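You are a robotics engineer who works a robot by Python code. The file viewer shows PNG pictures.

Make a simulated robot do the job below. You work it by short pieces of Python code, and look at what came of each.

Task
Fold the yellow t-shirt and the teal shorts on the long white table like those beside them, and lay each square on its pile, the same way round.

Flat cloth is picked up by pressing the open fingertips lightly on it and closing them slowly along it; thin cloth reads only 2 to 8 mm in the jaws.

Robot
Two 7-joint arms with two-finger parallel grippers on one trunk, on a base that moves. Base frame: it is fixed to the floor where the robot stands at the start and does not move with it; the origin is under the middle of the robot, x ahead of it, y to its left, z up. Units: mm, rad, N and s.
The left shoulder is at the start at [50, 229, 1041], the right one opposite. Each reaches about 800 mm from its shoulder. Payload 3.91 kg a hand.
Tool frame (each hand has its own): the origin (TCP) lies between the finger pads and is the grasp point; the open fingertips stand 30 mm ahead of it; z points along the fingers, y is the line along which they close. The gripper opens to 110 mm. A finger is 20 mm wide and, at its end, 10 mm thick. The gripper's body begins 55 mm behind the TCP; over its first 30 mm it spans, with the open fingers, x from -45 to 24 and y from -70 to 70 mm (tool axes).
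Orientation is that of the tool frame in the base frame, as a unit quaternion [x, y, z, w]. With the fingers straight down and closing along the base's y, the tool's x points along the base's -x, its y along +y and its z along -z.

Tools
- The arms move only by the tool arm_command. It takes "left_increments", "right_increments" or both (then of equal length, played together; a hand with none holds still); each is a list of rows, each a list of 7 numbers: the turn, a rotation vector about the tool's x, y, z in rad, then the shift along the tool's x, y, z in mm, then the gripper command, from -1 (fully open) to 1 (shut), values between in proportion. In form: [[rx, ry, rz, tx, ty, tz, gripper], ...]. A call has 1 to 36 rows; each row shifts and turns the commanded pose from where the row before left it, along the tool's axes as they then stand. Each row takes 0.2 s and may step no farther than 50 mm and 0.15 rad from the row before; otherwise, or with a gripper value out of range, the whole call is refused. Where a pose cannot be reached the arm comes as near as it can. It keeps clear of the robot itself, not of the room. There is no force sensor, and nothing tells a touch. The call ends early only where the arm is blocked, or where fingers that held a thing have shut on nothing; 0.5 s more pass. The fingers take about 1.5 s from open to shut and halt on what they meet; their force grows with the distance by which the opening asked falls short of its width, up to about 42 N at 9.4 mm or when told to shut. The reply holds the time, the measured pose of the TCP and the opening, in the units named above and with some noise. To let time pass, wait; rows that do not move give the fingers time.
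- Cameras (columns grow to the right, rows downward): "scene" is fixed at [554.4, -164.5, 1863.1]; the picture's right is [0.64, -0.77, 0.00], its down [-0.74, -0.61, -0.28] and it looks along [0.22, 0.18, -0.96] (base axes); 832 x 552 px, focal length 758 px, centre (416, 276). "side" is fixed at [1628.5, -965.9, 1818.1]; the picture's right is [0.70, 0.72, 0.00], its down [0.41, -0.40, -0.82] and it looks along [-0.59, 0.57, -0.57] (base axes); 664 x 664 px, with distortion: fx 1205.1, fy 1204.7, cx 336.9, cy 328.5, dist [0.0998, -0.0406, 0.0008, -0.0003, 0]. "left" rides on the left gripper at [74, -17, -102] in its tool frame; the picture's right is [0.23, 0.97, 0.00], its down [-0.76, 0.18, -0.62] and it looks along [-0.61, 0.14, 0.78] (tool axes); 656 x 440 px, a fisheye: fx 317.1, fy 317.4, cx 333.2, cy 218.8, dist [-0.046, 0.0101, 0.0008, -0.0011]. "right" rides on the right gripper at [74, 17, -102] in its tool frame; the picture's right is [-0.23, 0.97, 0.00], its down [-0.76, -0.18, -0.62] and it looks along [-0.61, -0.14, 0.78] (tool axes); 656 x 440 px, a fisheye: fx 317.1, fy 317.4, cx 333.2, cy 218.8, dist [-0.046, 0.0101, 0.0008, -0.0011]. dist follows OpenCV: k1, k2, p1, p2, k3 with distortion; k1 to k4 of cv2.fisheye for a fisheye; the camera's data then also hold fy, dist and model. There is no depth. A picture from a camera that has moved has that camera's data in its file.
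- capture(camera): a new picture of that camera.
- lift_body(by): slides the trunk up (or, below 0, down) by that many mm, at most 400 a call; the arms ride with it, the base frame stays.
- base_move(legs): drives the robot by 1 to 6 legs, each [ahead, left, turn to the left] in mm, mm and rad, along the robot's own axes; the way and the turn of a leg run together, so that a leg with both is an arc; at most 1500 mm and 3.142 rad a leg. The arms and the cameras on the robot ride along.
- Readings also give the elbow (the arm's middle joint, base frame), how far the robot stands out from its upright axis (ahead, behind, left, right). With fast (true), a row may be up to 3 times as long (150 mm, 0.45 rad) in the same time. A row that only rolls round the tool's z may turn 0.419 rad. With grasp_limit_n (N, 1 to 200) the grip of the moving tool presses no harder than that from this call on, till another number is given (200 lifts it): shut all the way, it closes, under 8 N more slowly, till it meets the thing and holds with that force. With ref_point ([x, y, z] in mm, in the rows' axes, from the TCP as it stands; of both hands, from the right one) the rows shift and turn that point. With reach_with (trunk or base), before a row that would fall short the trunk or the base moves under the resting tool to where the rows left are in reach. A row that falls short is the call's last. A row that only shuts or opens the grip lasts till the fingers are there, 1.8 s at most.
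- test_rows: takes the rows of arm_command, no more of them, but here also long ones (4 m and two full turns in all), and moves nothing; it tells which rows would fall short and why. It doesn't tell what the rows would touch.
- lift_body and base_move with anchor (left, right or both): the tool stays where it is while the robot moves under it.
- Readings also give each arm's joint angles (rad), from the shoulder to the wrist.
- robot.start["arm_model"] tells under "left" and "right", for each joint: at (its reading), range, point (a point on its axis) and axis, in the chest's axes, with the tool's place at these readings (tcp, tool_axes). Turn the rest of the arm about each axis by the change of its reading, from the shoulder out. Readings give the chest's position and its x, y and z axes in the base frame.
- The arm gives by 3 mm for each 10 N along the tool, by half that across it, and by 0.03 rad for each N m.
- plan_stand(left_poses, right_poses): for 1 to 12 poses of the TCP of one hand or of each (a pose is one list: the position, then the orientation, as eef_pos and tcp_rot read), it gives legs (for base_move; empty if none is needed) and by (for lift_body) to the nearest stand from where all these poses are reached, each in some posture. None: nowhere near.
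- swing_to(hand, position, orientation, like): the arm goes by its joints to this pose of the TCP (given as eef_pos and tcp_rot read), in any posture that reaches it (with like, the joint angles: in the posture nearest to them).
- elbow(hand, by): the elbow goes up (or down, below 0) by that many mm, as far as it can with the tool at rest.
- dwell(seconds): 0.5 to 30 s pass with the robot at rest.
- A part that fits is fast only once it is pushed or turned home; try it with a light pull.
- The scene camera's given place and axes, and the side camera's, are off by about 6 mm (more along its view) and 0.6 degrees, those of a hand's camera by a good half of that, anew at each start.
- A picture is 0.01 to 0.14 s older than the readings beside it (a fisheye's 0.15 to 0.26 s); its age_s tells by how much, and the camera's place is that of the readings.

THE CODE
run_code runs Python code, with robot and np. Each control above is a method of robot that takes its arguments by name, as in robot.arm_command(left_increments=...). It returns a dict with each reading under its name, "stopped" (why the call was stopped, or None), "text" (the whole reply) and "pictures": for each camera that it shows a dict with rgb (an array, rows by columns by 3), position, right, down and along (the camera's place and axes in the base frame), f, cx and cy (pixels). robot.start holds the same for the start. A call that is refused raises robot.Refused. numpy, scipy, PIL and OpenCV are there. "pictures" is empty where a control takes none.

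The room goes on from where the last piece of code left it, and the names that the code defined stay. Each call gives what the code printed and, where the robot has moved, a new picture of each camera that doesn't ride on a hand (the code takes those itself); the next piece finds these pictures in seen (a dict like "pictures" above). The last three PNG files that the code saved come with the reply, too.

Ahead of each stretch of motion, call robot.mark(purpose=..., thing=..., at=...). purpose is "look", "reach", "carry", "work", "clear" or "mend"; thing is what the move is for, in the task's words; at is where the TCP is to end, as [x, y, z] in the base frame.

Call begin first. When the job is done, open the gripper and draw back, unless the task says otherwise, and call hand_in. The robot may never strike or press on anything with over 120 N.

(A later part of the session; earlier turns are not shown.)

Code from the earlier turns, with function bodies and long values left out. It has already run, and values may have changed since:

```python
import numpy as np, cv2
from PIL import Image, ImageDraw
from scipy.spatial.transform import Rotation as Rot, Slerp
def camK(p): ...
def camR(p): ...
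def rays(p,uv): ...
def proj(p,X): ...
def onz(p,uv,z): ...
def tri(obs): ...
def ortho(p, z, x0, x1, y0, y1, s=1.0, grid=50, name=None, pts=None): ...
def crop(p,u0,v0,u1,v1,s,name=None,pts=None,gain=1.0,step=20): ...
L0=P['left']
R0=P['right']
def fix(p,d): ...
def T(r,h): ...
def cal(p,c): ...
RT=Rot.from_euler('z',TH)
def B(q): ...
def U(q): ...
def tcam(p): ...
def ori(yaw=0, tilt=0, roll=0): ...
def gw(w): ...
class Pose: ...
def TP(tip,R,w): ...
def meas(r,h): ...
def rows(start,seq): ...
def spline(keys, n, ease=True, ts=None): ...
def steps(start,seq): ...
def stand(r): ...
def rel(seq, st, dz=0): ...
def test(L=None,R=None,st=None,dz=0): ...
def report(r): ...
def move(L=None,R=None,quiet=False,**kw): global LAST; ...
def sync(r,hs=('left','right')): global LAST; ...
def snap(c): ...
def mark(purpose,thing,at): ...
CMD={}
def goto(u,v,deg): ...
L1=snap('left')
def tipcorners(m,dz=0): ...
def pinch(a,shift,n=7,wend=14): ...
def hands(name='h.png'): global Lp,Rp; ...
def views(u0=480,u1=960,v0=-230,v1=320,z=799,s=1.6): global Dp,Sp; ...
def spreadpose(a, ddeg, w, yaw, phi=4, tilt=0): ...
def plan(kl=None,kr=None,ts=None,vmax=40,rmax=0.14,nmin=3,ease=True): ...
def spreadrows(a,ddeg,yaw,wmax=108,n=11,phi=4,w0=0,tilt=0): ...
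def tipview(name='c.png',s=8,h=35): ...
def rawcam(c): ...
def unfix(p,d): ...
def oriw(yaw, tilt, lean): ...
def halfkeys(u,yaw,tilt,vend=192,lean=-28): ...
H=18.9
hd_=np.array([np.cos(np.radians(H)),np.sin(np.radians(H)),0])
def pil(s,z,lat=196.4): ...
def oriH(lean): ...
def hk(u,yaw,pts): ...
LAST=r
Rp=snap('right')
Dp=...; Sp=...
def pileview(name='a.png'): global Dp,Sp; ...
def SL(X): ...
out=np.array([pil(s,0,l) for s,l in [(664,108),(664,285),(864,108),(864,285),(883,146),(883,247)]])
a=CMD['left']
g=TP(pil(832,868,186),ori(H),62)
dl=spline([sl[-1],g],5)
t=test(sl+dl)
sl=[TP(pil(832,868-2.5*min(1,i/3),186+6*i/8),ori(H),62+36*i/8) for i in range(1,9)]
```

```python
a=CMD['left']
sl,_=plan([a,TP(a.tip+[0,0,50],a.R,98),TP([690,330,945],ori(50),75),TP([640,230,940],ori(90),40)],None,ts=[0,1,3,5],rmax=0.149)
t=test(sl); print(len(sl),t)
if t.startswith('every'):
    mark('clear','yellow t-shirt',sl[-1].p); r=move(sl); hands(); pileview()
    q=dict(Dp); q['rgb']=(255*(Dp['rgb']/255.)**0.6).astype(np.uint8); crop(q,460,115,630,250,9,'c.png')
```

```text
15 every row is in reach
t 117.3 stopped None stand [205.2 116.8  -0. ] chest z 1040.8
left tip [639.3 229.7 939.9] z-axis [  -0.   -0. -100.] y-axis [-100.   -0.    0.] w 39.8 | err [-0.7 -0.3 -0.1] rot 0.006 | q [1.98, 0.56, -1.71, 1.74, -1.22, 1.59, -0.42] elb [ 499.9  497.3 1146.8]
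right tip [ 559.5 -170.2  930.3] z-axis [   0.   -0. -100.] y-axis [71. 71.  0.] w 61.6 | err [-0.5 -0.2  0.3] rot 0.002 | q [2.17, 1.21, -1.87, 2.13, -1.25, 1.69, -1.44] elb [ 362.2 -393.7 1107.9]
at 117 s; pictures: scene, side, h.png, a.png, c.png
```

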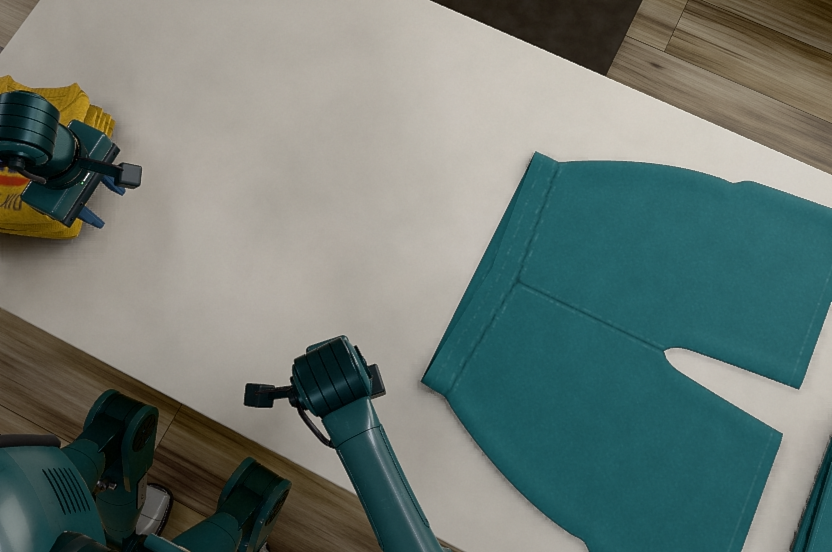

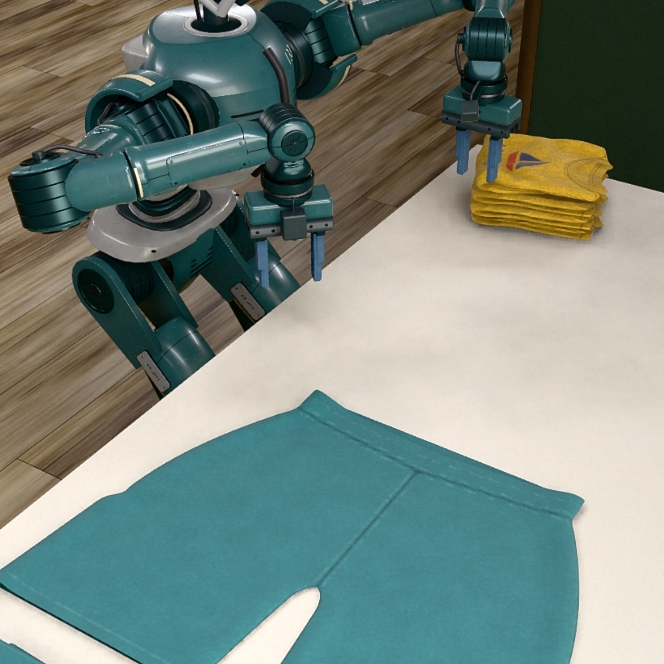

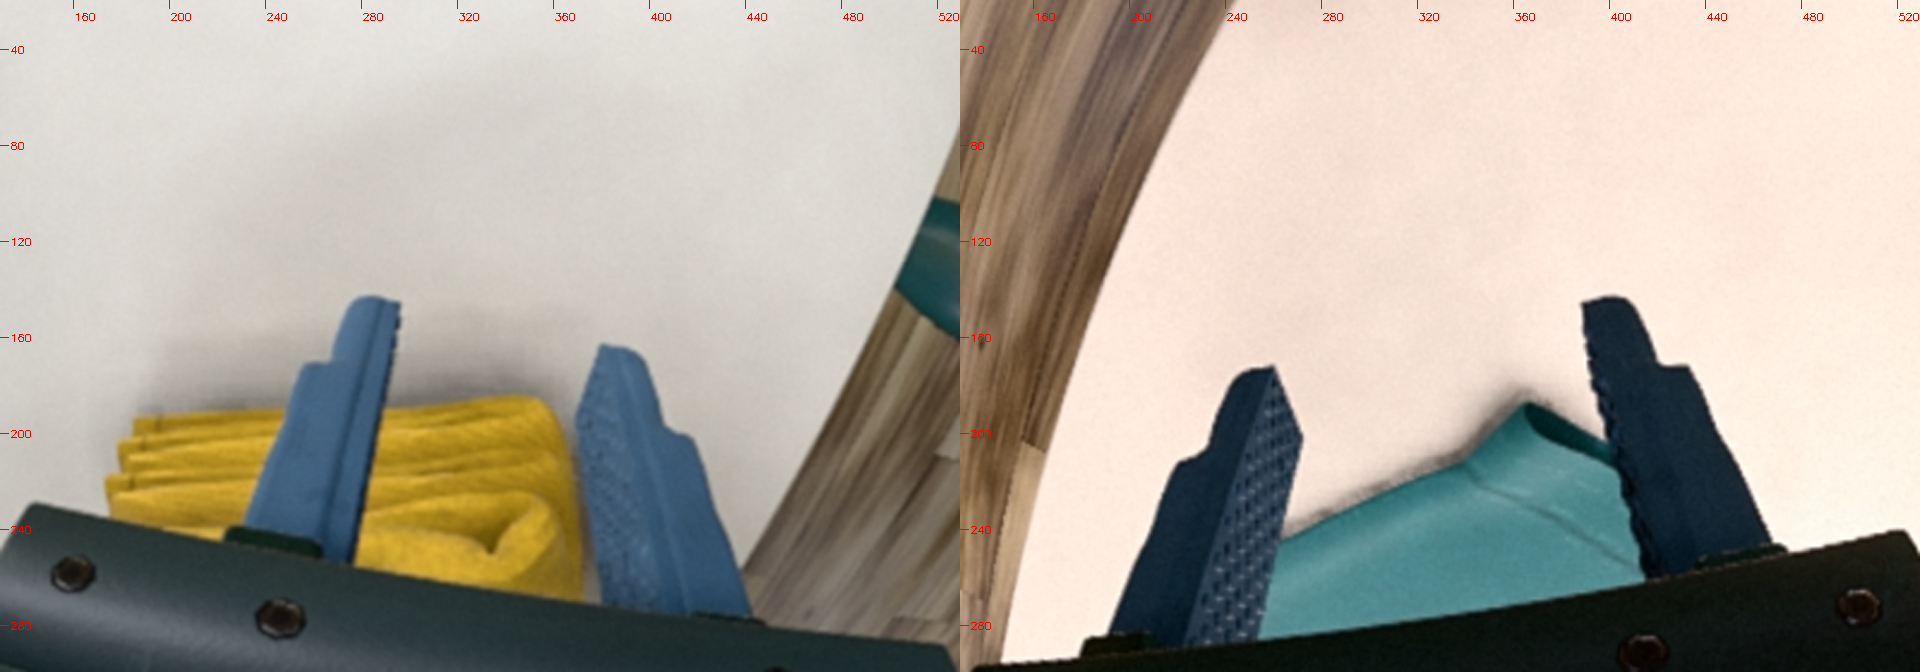

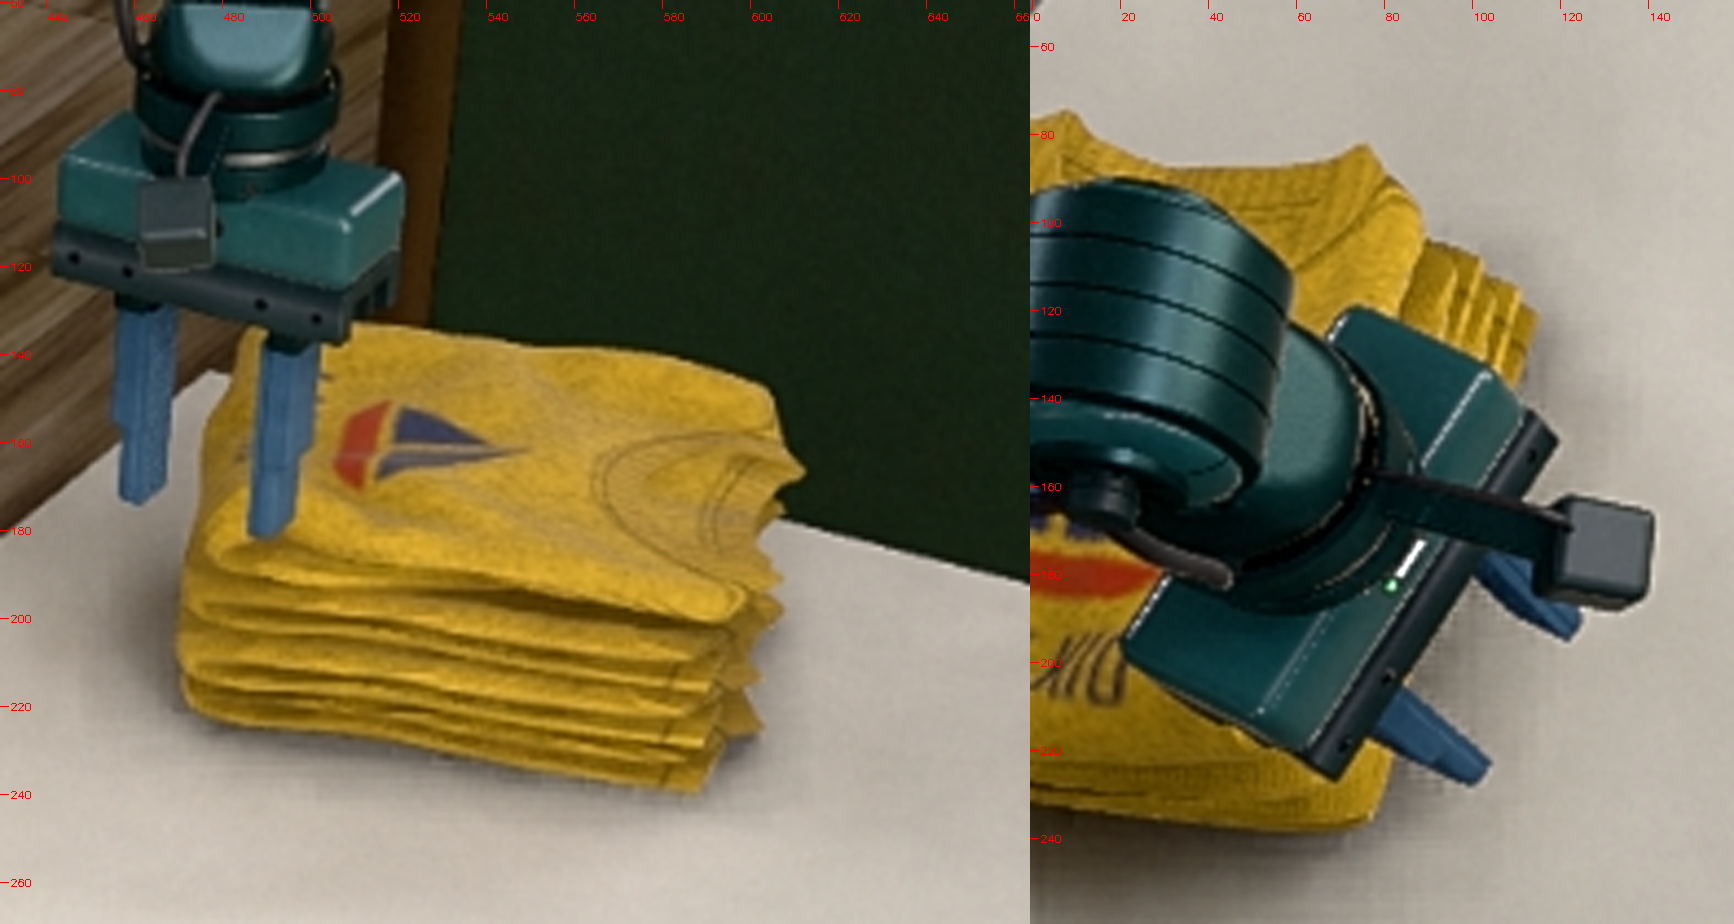

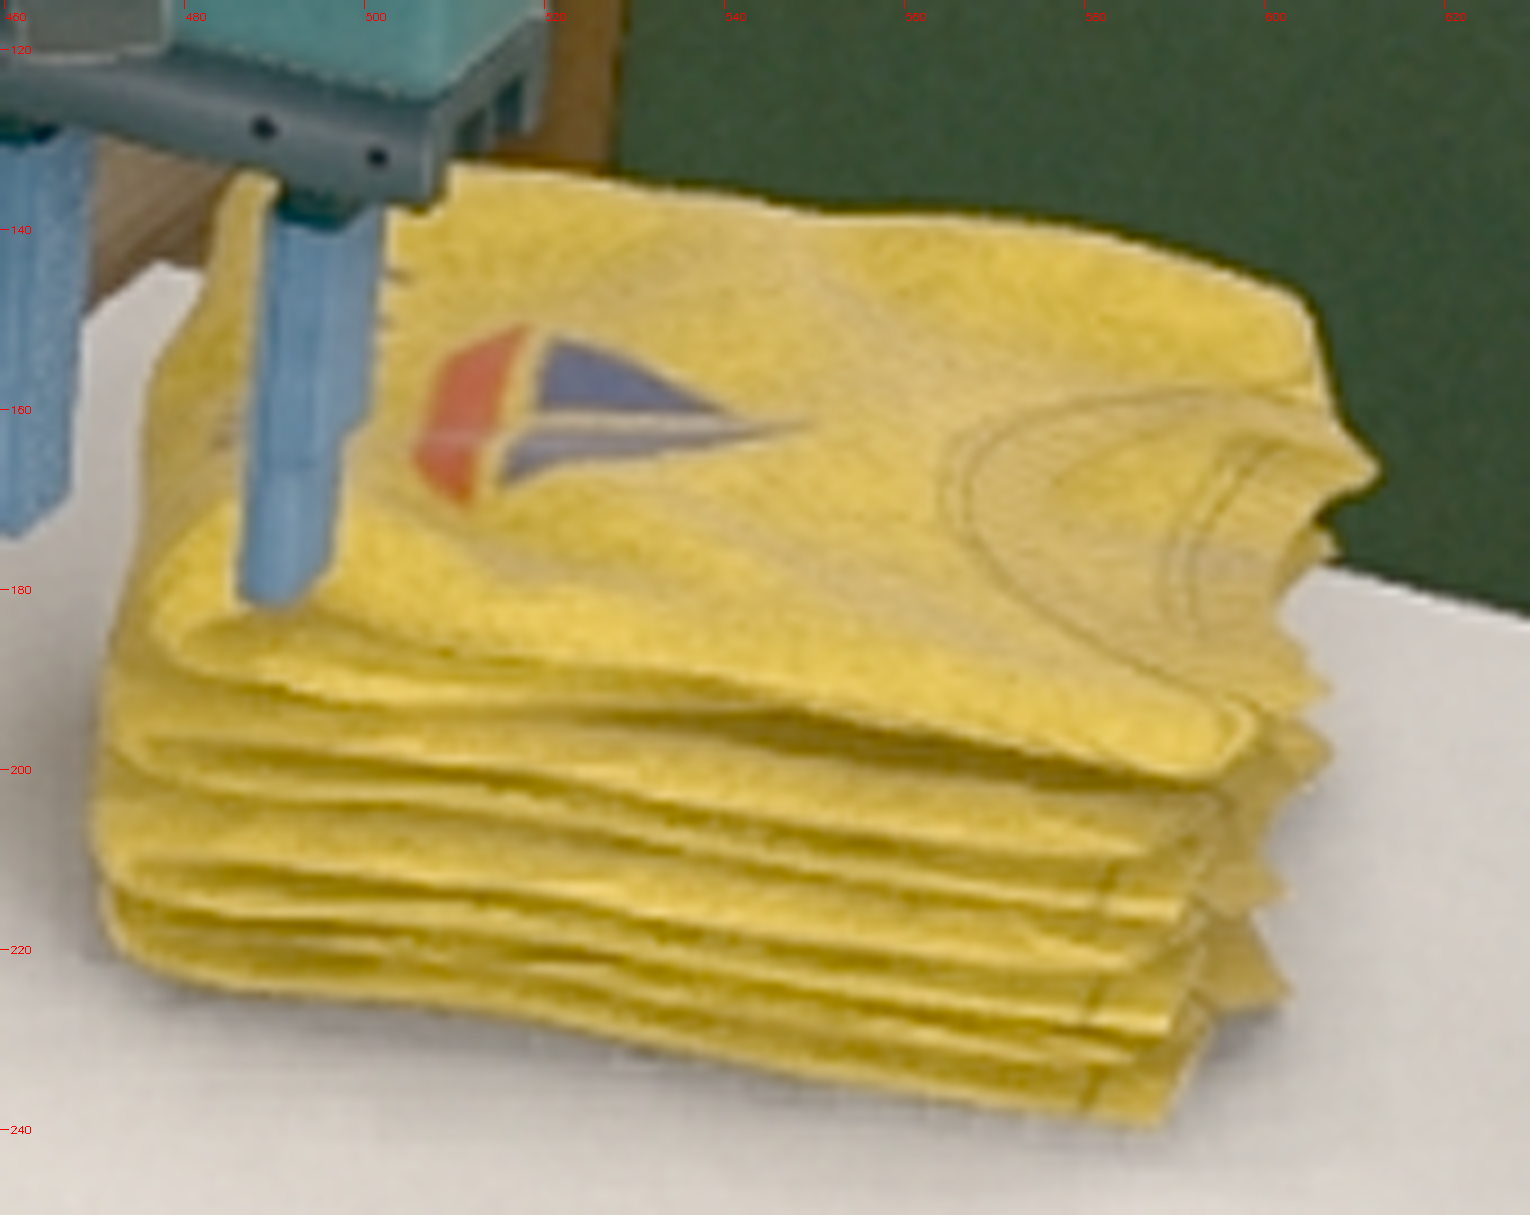

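```python
a=CMD['left']
g=TP(pil(805,848,45),ori(H+90,48),108)
sl,_=plan([a,TP(pil(760,900,30),ori(102,28),80),g],None,rmax=0.13)
t=test(sl); print(len(sl),t)
if t.startswith('every'):
    mark('look','yellow t-shirt',g.p); r=move(sl); Lp=snap('left')
    q=dict(Lp); q['rgb']=(255*(Lp['rgb']/255.)**0.65).astype(np.uint8); crop(q,130,90,530,290,4.5,'c.png')
```

```text
9 every row is in reach
t 119.6 stopped None stand [205.2 116.8  -0. ] chest z 1040.7
left tip [746.4 302.8 847.9] z-axis [-24.  70. -67.] y-axis [-95. -32.   0.] w 107.4 | err [-0.6 -0.6 -0.1] rot 0.006 | q [1.7, -0.08, -2.21, 0.7, -1.44, 1.98, -0.64] elb [ 556.   309.3 1070. ]
right tip [ 559.3 -170.2  930.4] z-axis [   0.    0. -100.] y-axis [71. 71.  0.] w 61.6 | err [-0.7 -0.2  0.4] rot 0.003 | q [2.17, 1.21, -1.87, 2.13, -1.25, 1.69, -1.44] elb [ 362.2 -393.7 1107.9]
at 120 s; pictures: scene, side, c.png
```

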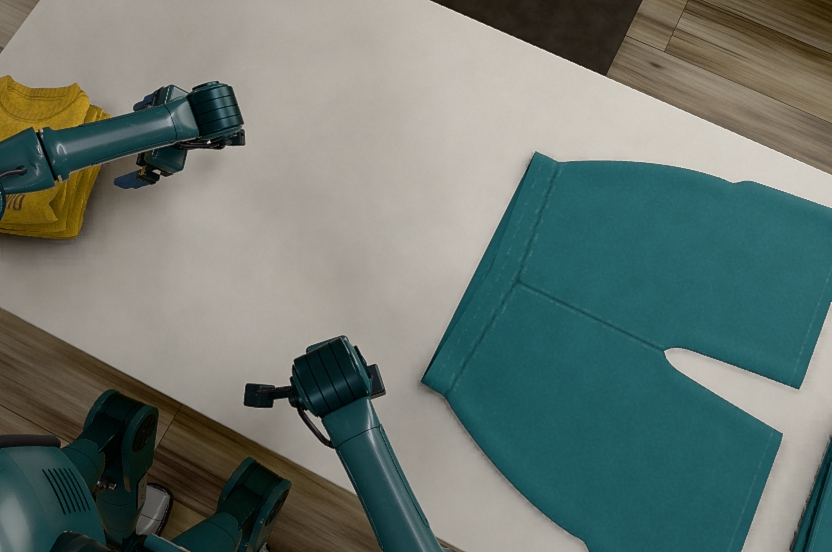

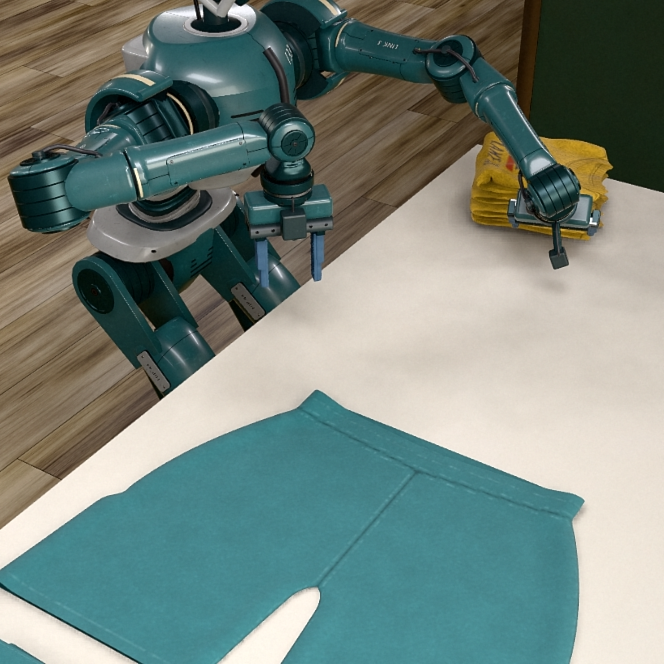

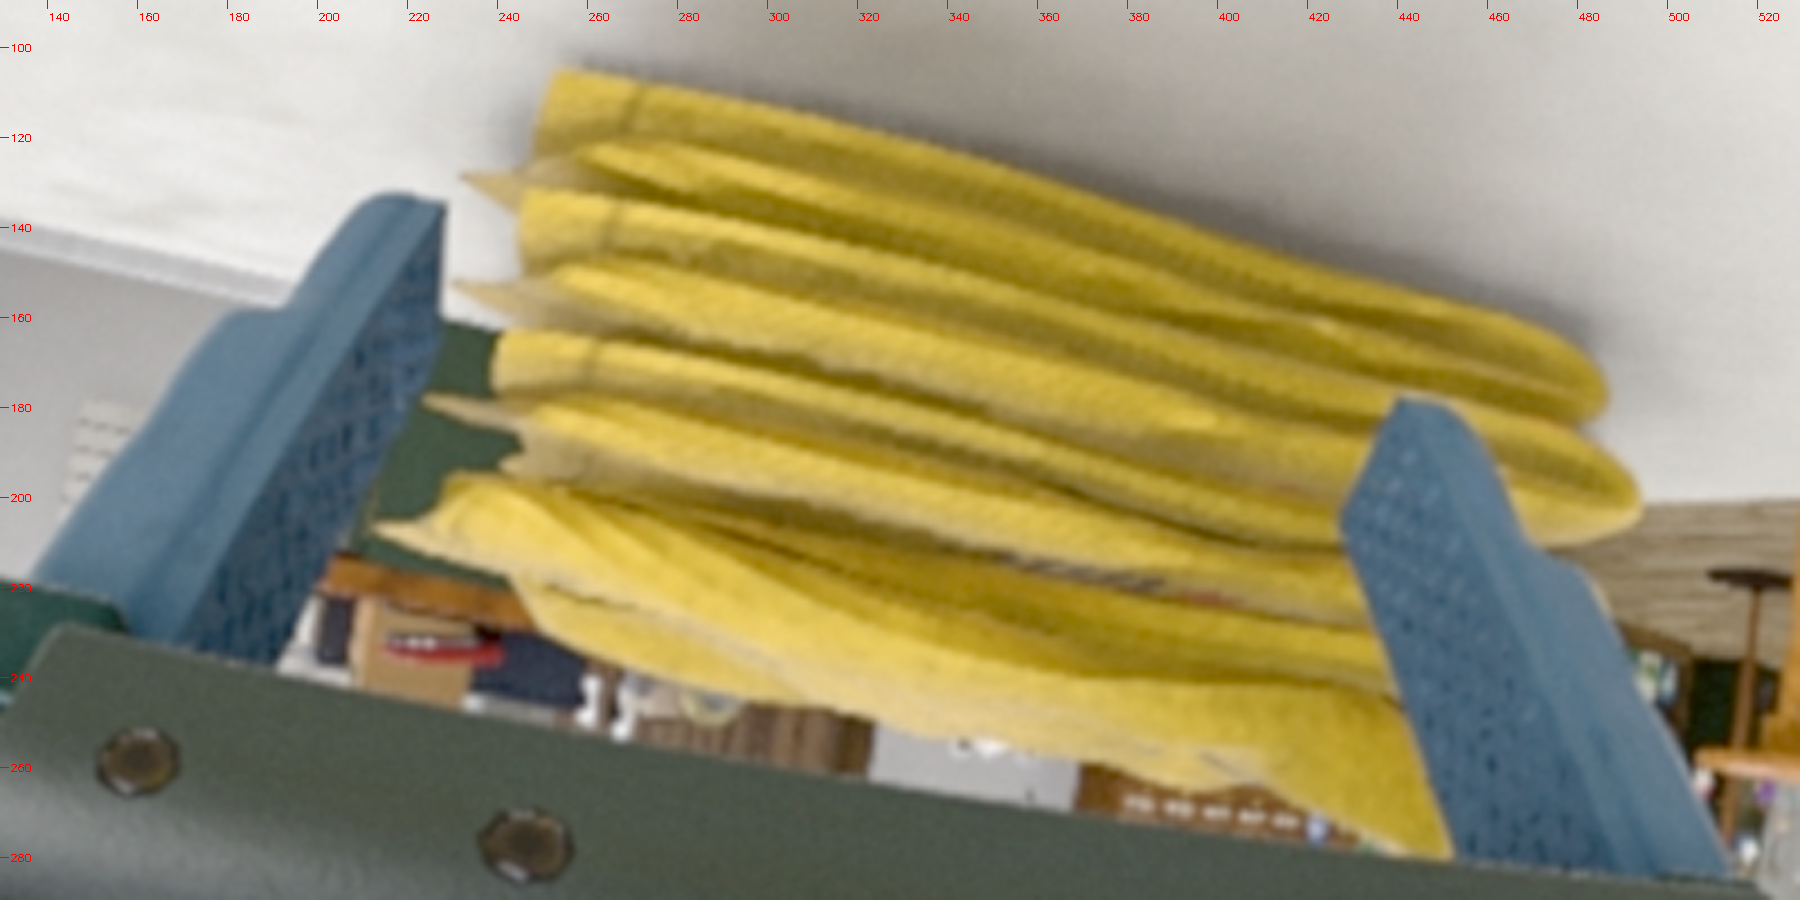

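```python
def vplane(p,l,s0,s1,z0,z1,sc,gam=0.6):
    ss=s0+np.arange(int((s1-s0)*sc))/sc; zz=z1-np.arange(int((z1-z0)*sc))/sc
    Sg,Zg=np.meshgrid(ss,zz); X=Sg[...,None]*hd_+np.array([-hd_[1],hd_[0],0])*l; X[...,2]=Zg
    uv=proj(p,X.reshape(-1,3)).astype(np.float32).reshape(Sg.shape+(2,))
    im=cv2.remap(np.ascontiguousarray(p['rgb']),uv[...,0].copy(),uv[...,1].copy(),cv2.INTER_CUBIC); im=(255*(im/255.)**gam).astype(np.uint8)
    for s in range(s0,s1,20): c=int((s-s0)*sc); cv2.line(im,(c,0),(c,8),(255,0,0),1); cv2.putText(im,str(s),(c,20),0,0.4,(255,0,0),1)
    for z in range(z0,z1,10): r_=int((z1-z)*sc); cv2.line(im,(0,r_),(8,r_),(255,0,0),1); cv2.putText(im,str(z),(10,r_),0,0.4,(255,0,0),1)
    return im
Dp=snap('side'); print(SL(Lp['position']))
Image.fromarray(vplane(Lp,108,650,900,820,910,7,0.9)).save('b.png')
Image.fromarray(ortho(Lp,855,560,820,300,560,4,50)).save('c.png')
```

```text
[ 824.3 -109.1  881.8]
at 120 s; pictures: b.png, c.png
```

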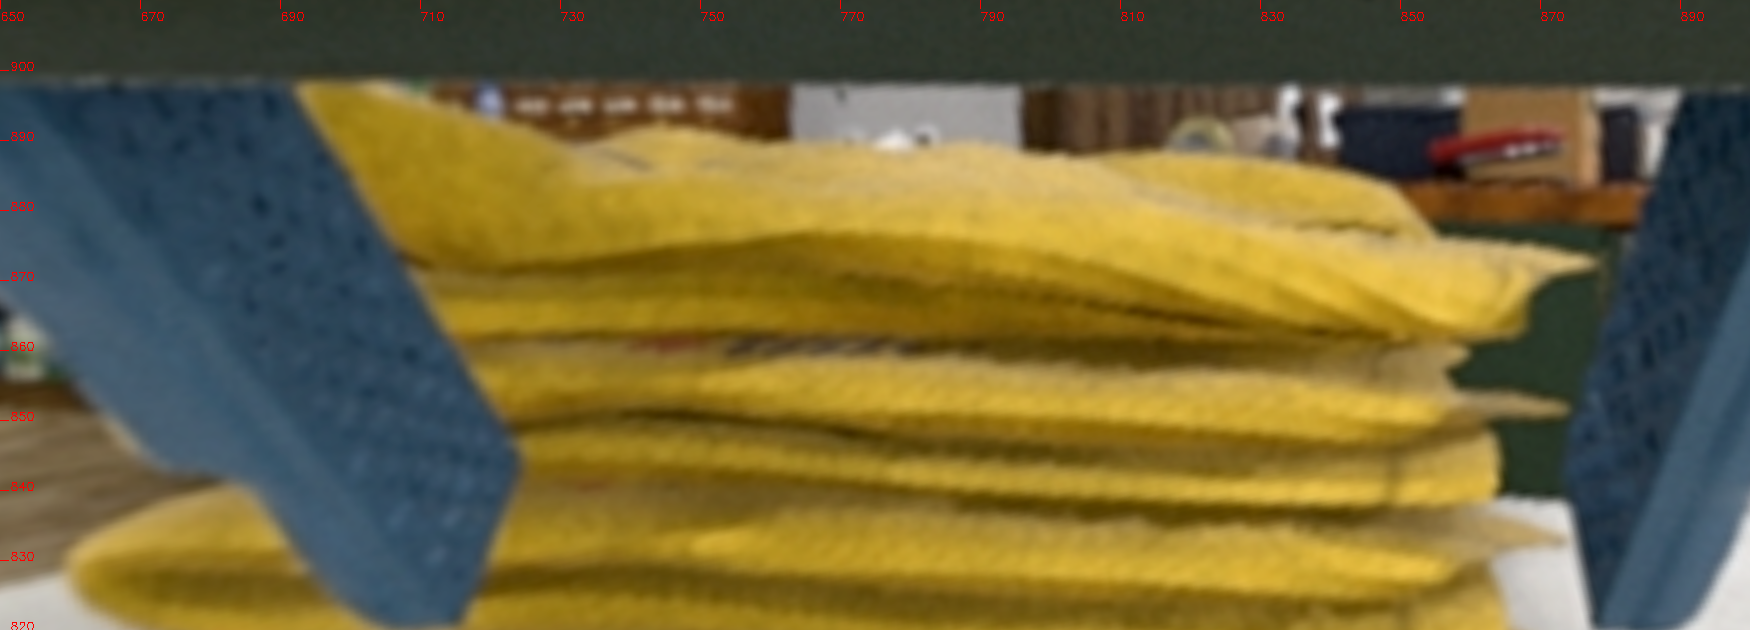

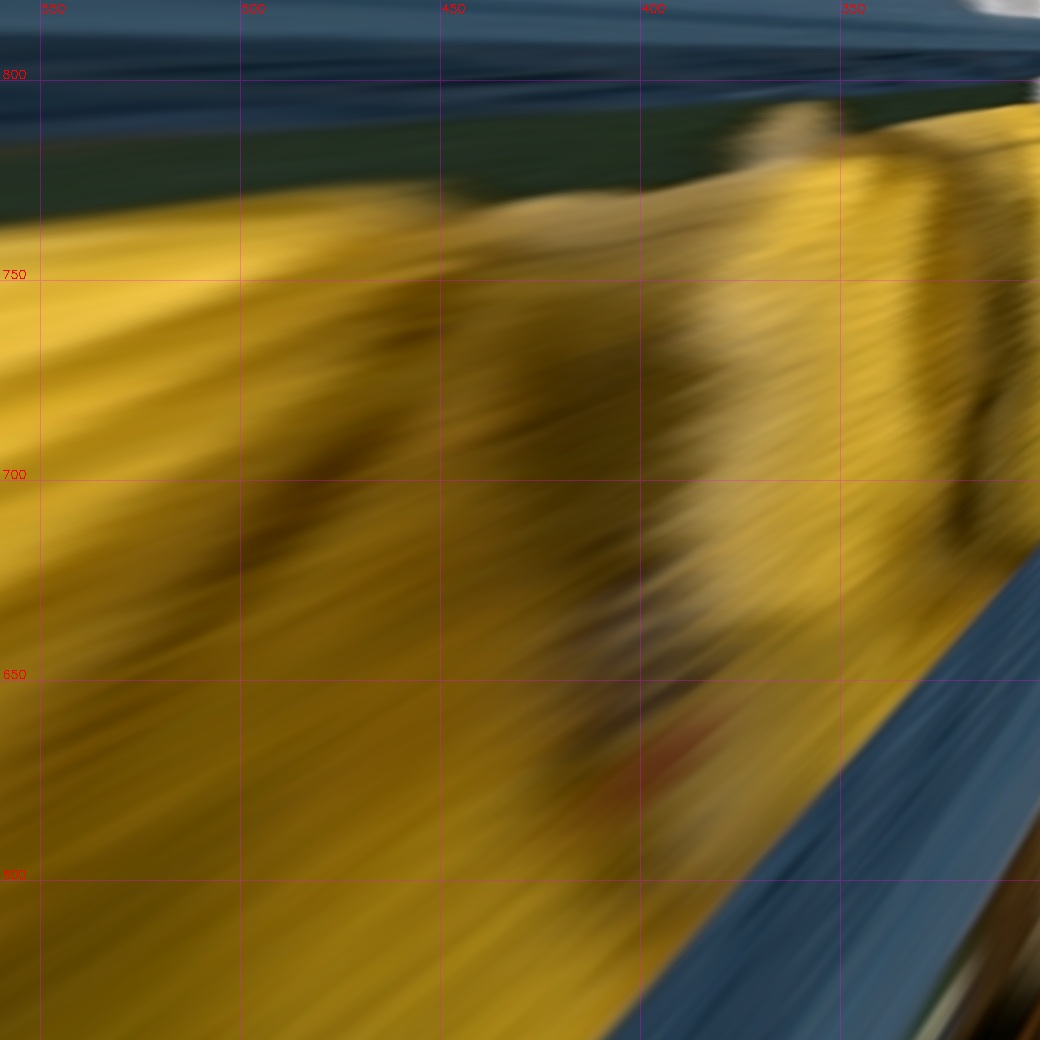

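```python
Lt=tcam(cal(L0,'left')); Rt=tcam(cal(R0,'right'))
print('left leg foot',onz(Lt,[(434,43)],0),onz(Rt,[(521,21)],0)); print('right leg foot',onz(Lt,[(74,85)],0),onz(Rt,[(186,166)],0))
lat_=np.array([-hd_[1],hd_[0],0])
def ori2(side,lean,tilt=22,Hd=None):  # side +1 left, -1 right; lean>0: fingers point along the heading
    Hd=H if Hd is None else Hd
    l=np.array([-np.sin(np.radians(Hd)),np.cos(np.radians(Hd)),0])
    return Rot.from_rotvec(-l*np.radians(lean))*ori(Hd+90*side,-tilt)
def two(pts,half=58,lat=196,w=0): return [[TP(pil(s,z,lat+sd*half),ori2(sd,ln),w) for s,z,ln in pts] for sd in (1,-1)]
pts=[(685,930,9),(685,868,9),(720,940,12),(800,1030,15),(890,1085,20),(930,1060,24),(820,1010,27),(724,920,28),(682,876,26),(650,910,12)]
KL,KR=two(pts)
for st in [(250,290,19),(220,280,19),(200,270,19),(220,240,19),(230,300,10),(230,320,0)]:
    print(st,test(rel([TP(pil(700,950,150),ori(109),40)]+KL,st),rel([TP([600,100,950],ori(-71,-10),40)]+KR,st))[:230])
def P7(q): return [*map(float,B(q.p)),*map(float,(RT*q.R).as_quat())]
r=robot.plan_stand(left_poses=[P7(q) for q in KL],right_poses=[P7(q) for q in KR]); print(r['text'],stand(LAST))
```

```text
left leg foot [[500.5 546.2   0. ]] [[499.5 550.7   0. ]]
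right leg foot [[  505.2 -1039.9     0. ]] [[  489.9 -1030.3     0. ]]
(250, 290, 19) every row is in reach
(220, 280, 19) every row is in reach
(200, 270, 19) every row is in reach
(220, 240, 19) every row is in reach
(230, 300, 10) left hand would fall short: row 10 (row 10: joint 4 at its end (1 is at the shoulder); short by 11.0 mm and 0.0 rad; another posture of the arm reaches the last pose; with reach_with the robot looks for a place from which the rows
(230, 320, 0) left hand would fall short: row 9, 10, 11 (row 9: joint 4 at its end (1 is at the shoulder); short by 8.0 mm and 0.0 rad; the last pose is in reach with the trunk moved by -50.0 mm; with reach_with the robot looks for a place from
legs: [[0.0, 225.0, 0.0], [0.0, 0.0, 0.262]]
by: 200.0 [205.2 116.8  -0. ]
at 120 s; pictures: scene, side
```

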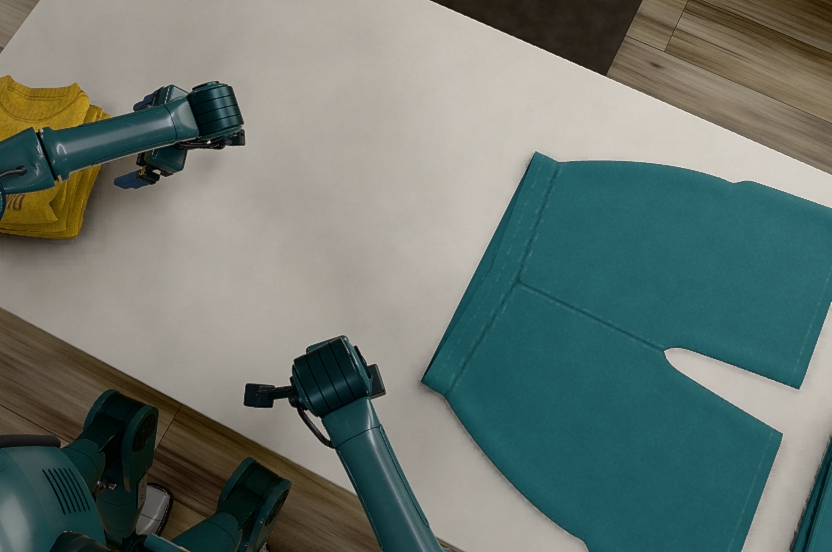

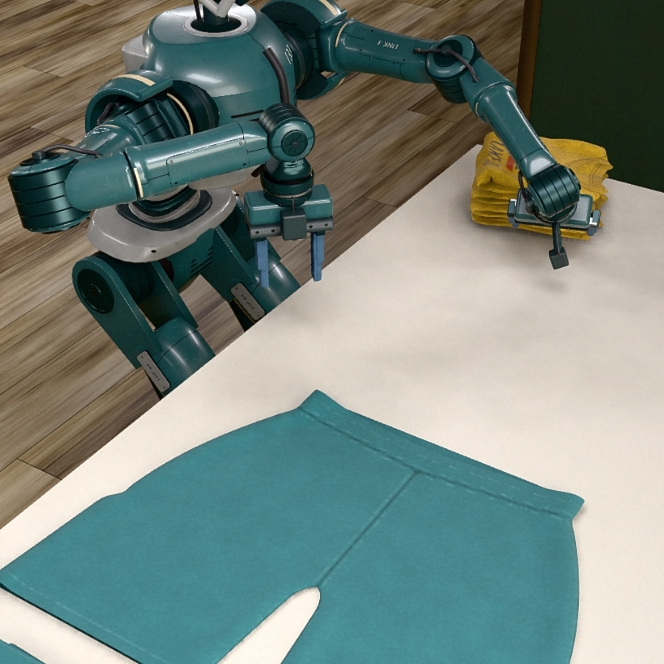

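```python
c1=onz(Lt,[(613,125)],0)[0]; c2=onz(L1,[(585,163)],0)[0]; print('cabinet corner',c1,c2)
a=CMD['left']; b=CMD['right']
ST=(215,260,19)
# poses such that, after the drive, the hands stand near their hover places
hl,hr=[k[0] for k in two([(670,965,6)],half=66,w=44)]
ql,qr=rel([hl],ST)[0],rel([hr],ST)[0]; print(ql,qr)
sl,sr=plan([a,TP([715,262,915],ori(102,25),85),ql],[b,TP([575,-60,950],ori(-65,-8),55),qr],ts=[0,1,2.6],rmax=0.149)
t=test(sl,sr); print(len(sl),t)
if t.startswith('every') and min(c1[1],c2[1])>950:
    mark('mend','yellow t-shirt',hl.p); r=move(sl,sr,quiet=True)
    r=robot.base_move(legs=[goto(*ST)]); sync(r); report(r); hands(); pileview()
```

```text
cabinet corner [ 690.  1654.9    0. ] [ 707.1 1692.3    0. ]
tip [587.7 201.8 965. ] z-axis [ 10. -37. -92.] y-axis [-99.   0. -10.] w 44.0 tip [587.5  69.8 965. ] z-axis [ 10.  37. -92.] y-axis [99. -0. 10.] w 44.0
12 every row is in reach
t 124.9 stopped None stand [209.8 265.6  19.7] chest z 1041.6
left tip [546.7 468.9 965.2] z-axis [ 21. -33. -92.] y-axis [-94. -33. -10.] w 44.2 | err [0. 0. 0.] rot 0.0 | q [1.99, 0.82, -1.62, 2.07, -1.17, 1.26, -0.34] elb [ 303.2  765.9 1133. ]
right tip [590.  344.2 964.4] z-axis [ -3.  38. -92.] y-axis [94. 33. 10.] w 43.4 | err [0. 0. 0.] rot 0.0 | q [2.17, 0.7, -1.82, 2.04, -1.08, 1.11, -0.31] elb [ 592.6  -40.3 1178. ]
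at 125 s; pictures: scene, side, h.png, a.png
```

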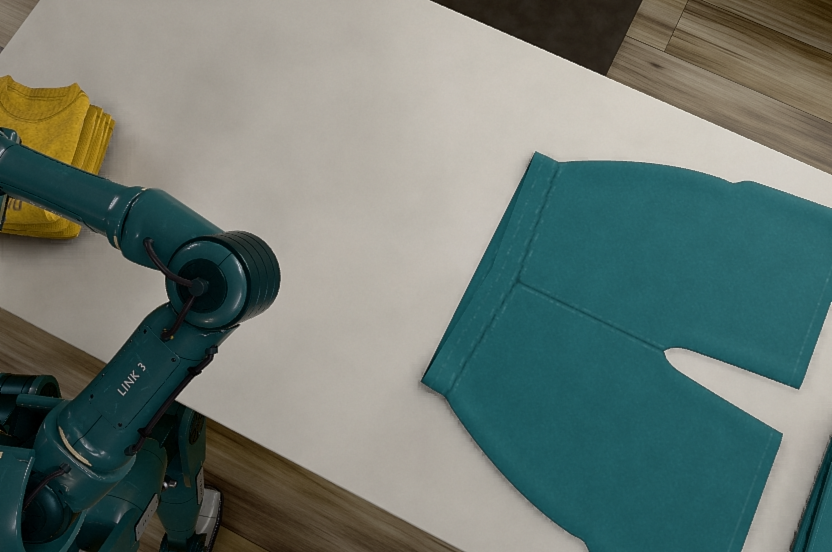

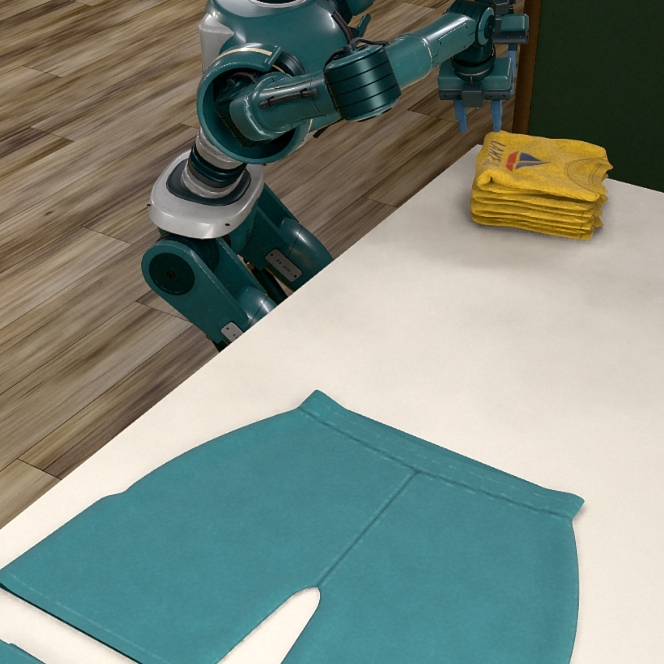

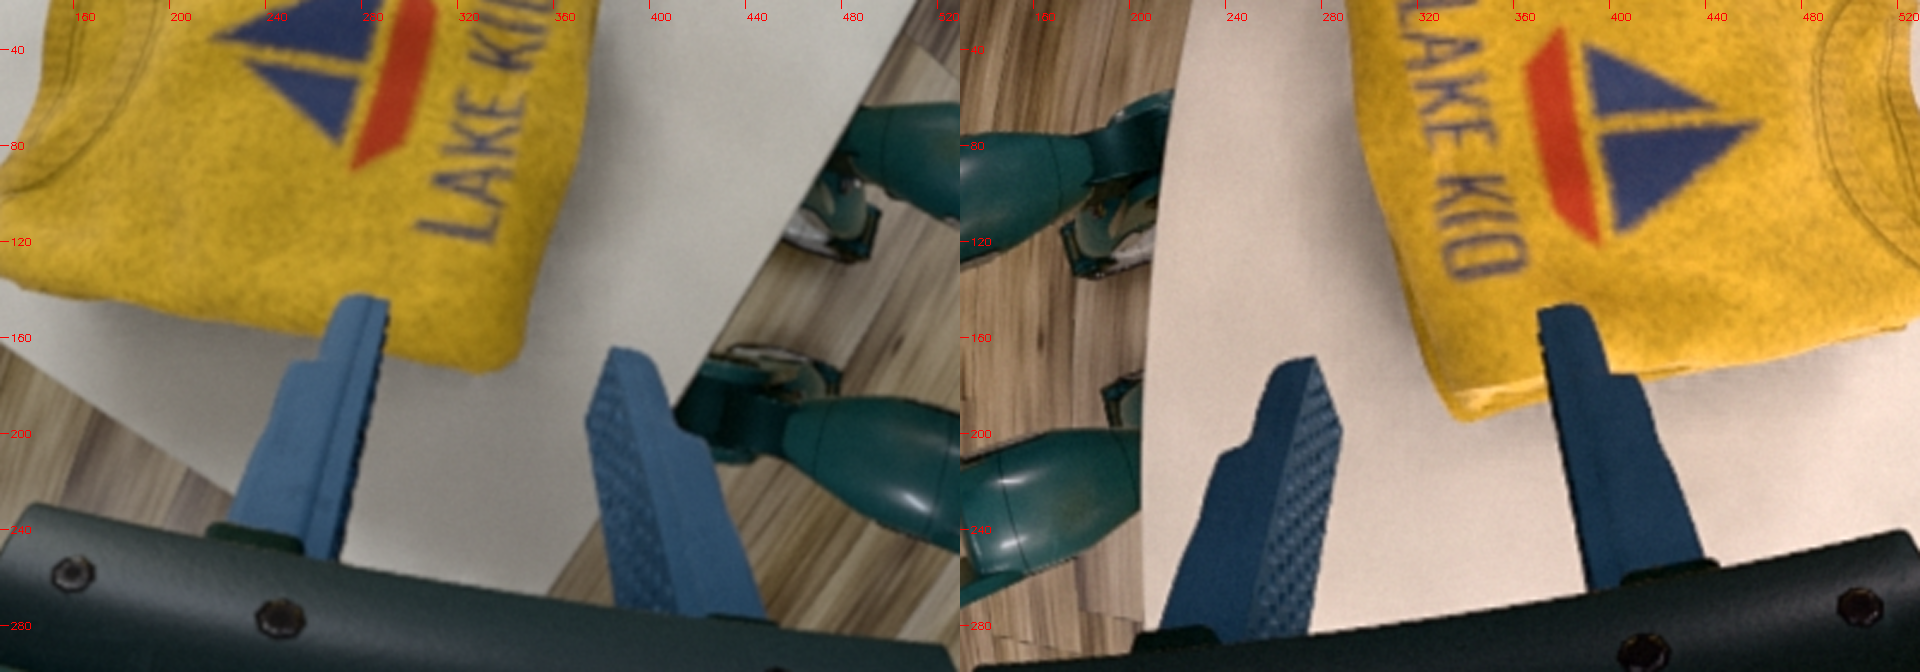

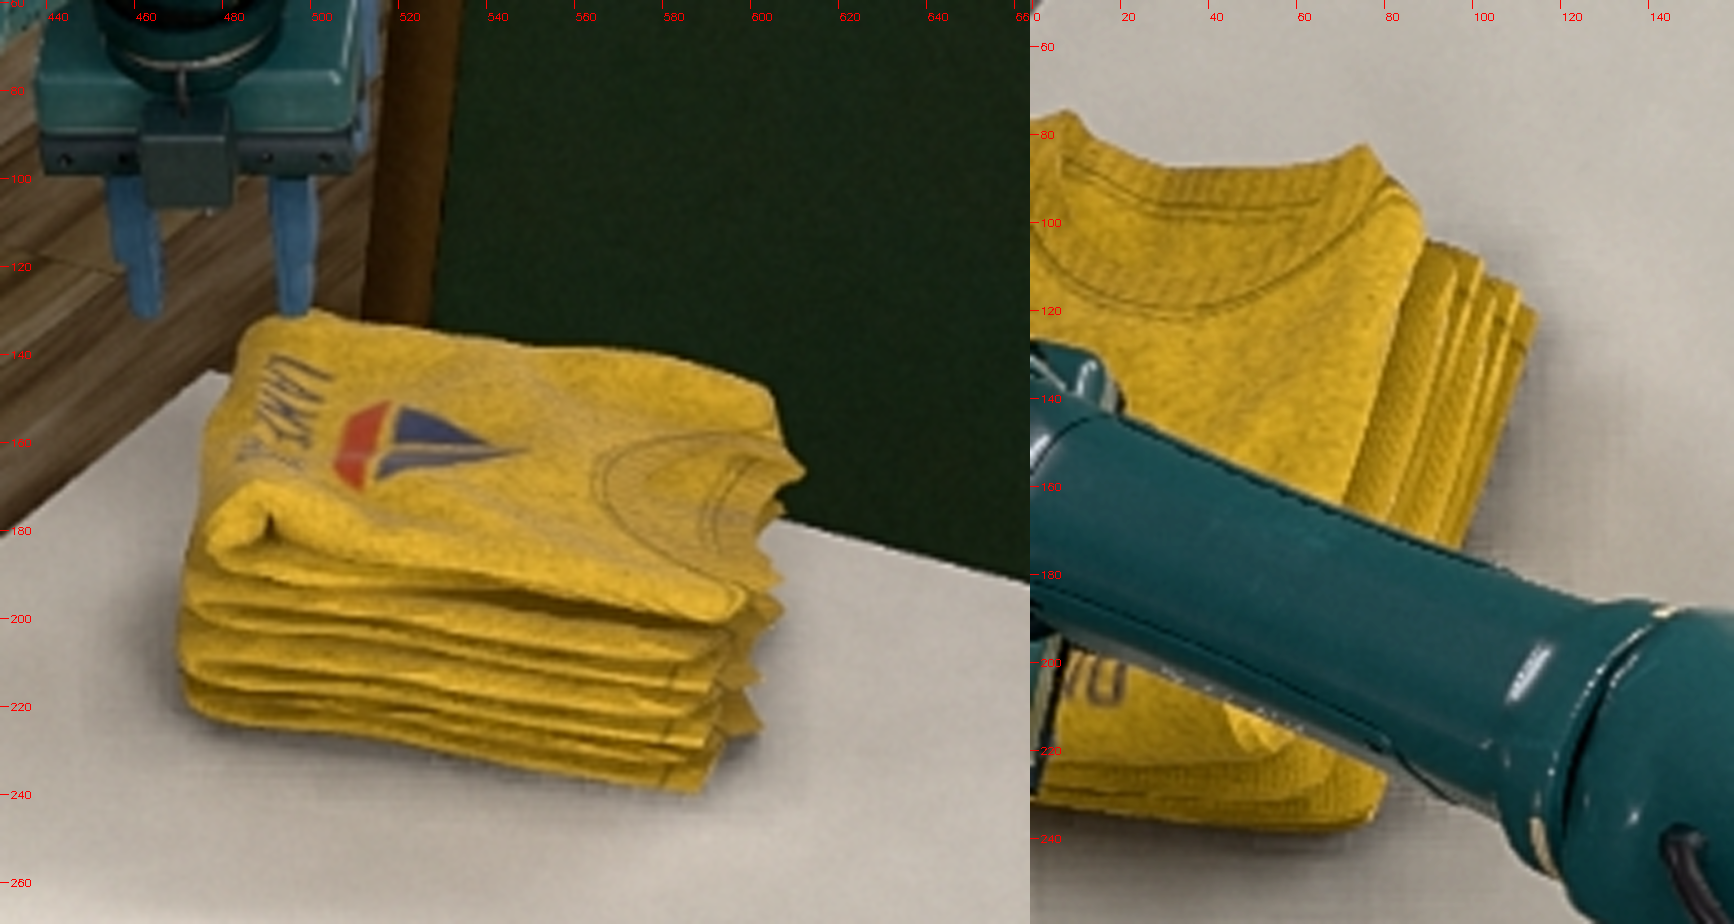

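```python
for h in CMD: CMD[h].w=44
hl,hr=[k[0] for k in two([(684,915,9)],half=56,lat=193,w=44)]
sl,sr=plan([CMD['left'],hl],[CMD['right'],hr],vmax=16)
t=test(sl,sr); print(len(sl),t)
def hcam(p,Hd):
    Rz=Rot.from_euler('z',-Hd,degrees=True); q=dict(p)
    for k in ['position','right','down','along']: q[k]=Rz.apply(p[k])
    return q
if t.startswith('every'):
    r=move(sl,sr); hands()
    ml,mr=meas(LAST,'left'),meas(LAST,'right')
    tc=np.array([SL(x) for x in np.r_[tipcorners(ml),tipcorners(mr)]])
    Image.fromarray(np.hstack([ortho(hcam(p,H),878,630,800,90,300,4,20,pts=tc) for p in (Lp,Rp)])).save('c.png')
```

```text
5 every row is in reach
t 126.4 stopped None stand [209.8 265.9  19.7] chest z 1041.6
left tip [566.6 457.9 914.5] z-axis [ 26. -31. -91.] y-axis [-93. -32. -16.] w 44.2 | err [ 0.1  0.7 -0.5] rot 0.006 | q [1.9, 0.78, -1.69, 2.1, -1.35, 1.14, -0.29] elb [ 321.8  761.4 1114.9]
right tip [602.5 351.5 915.2] z-axis [  1.  40. -92.] y-axis [93. 33. 15.] w 43.4 | err [-0.2  0.3  0.2] rot 0.007 | q [2.09, 0.69, -1.89, 2.09, -1.26, 0.99, -0.27] elb [ 603.5  -33.6 1160. ]
at 126 s; pictures: scene, side, h.png, c.png
```

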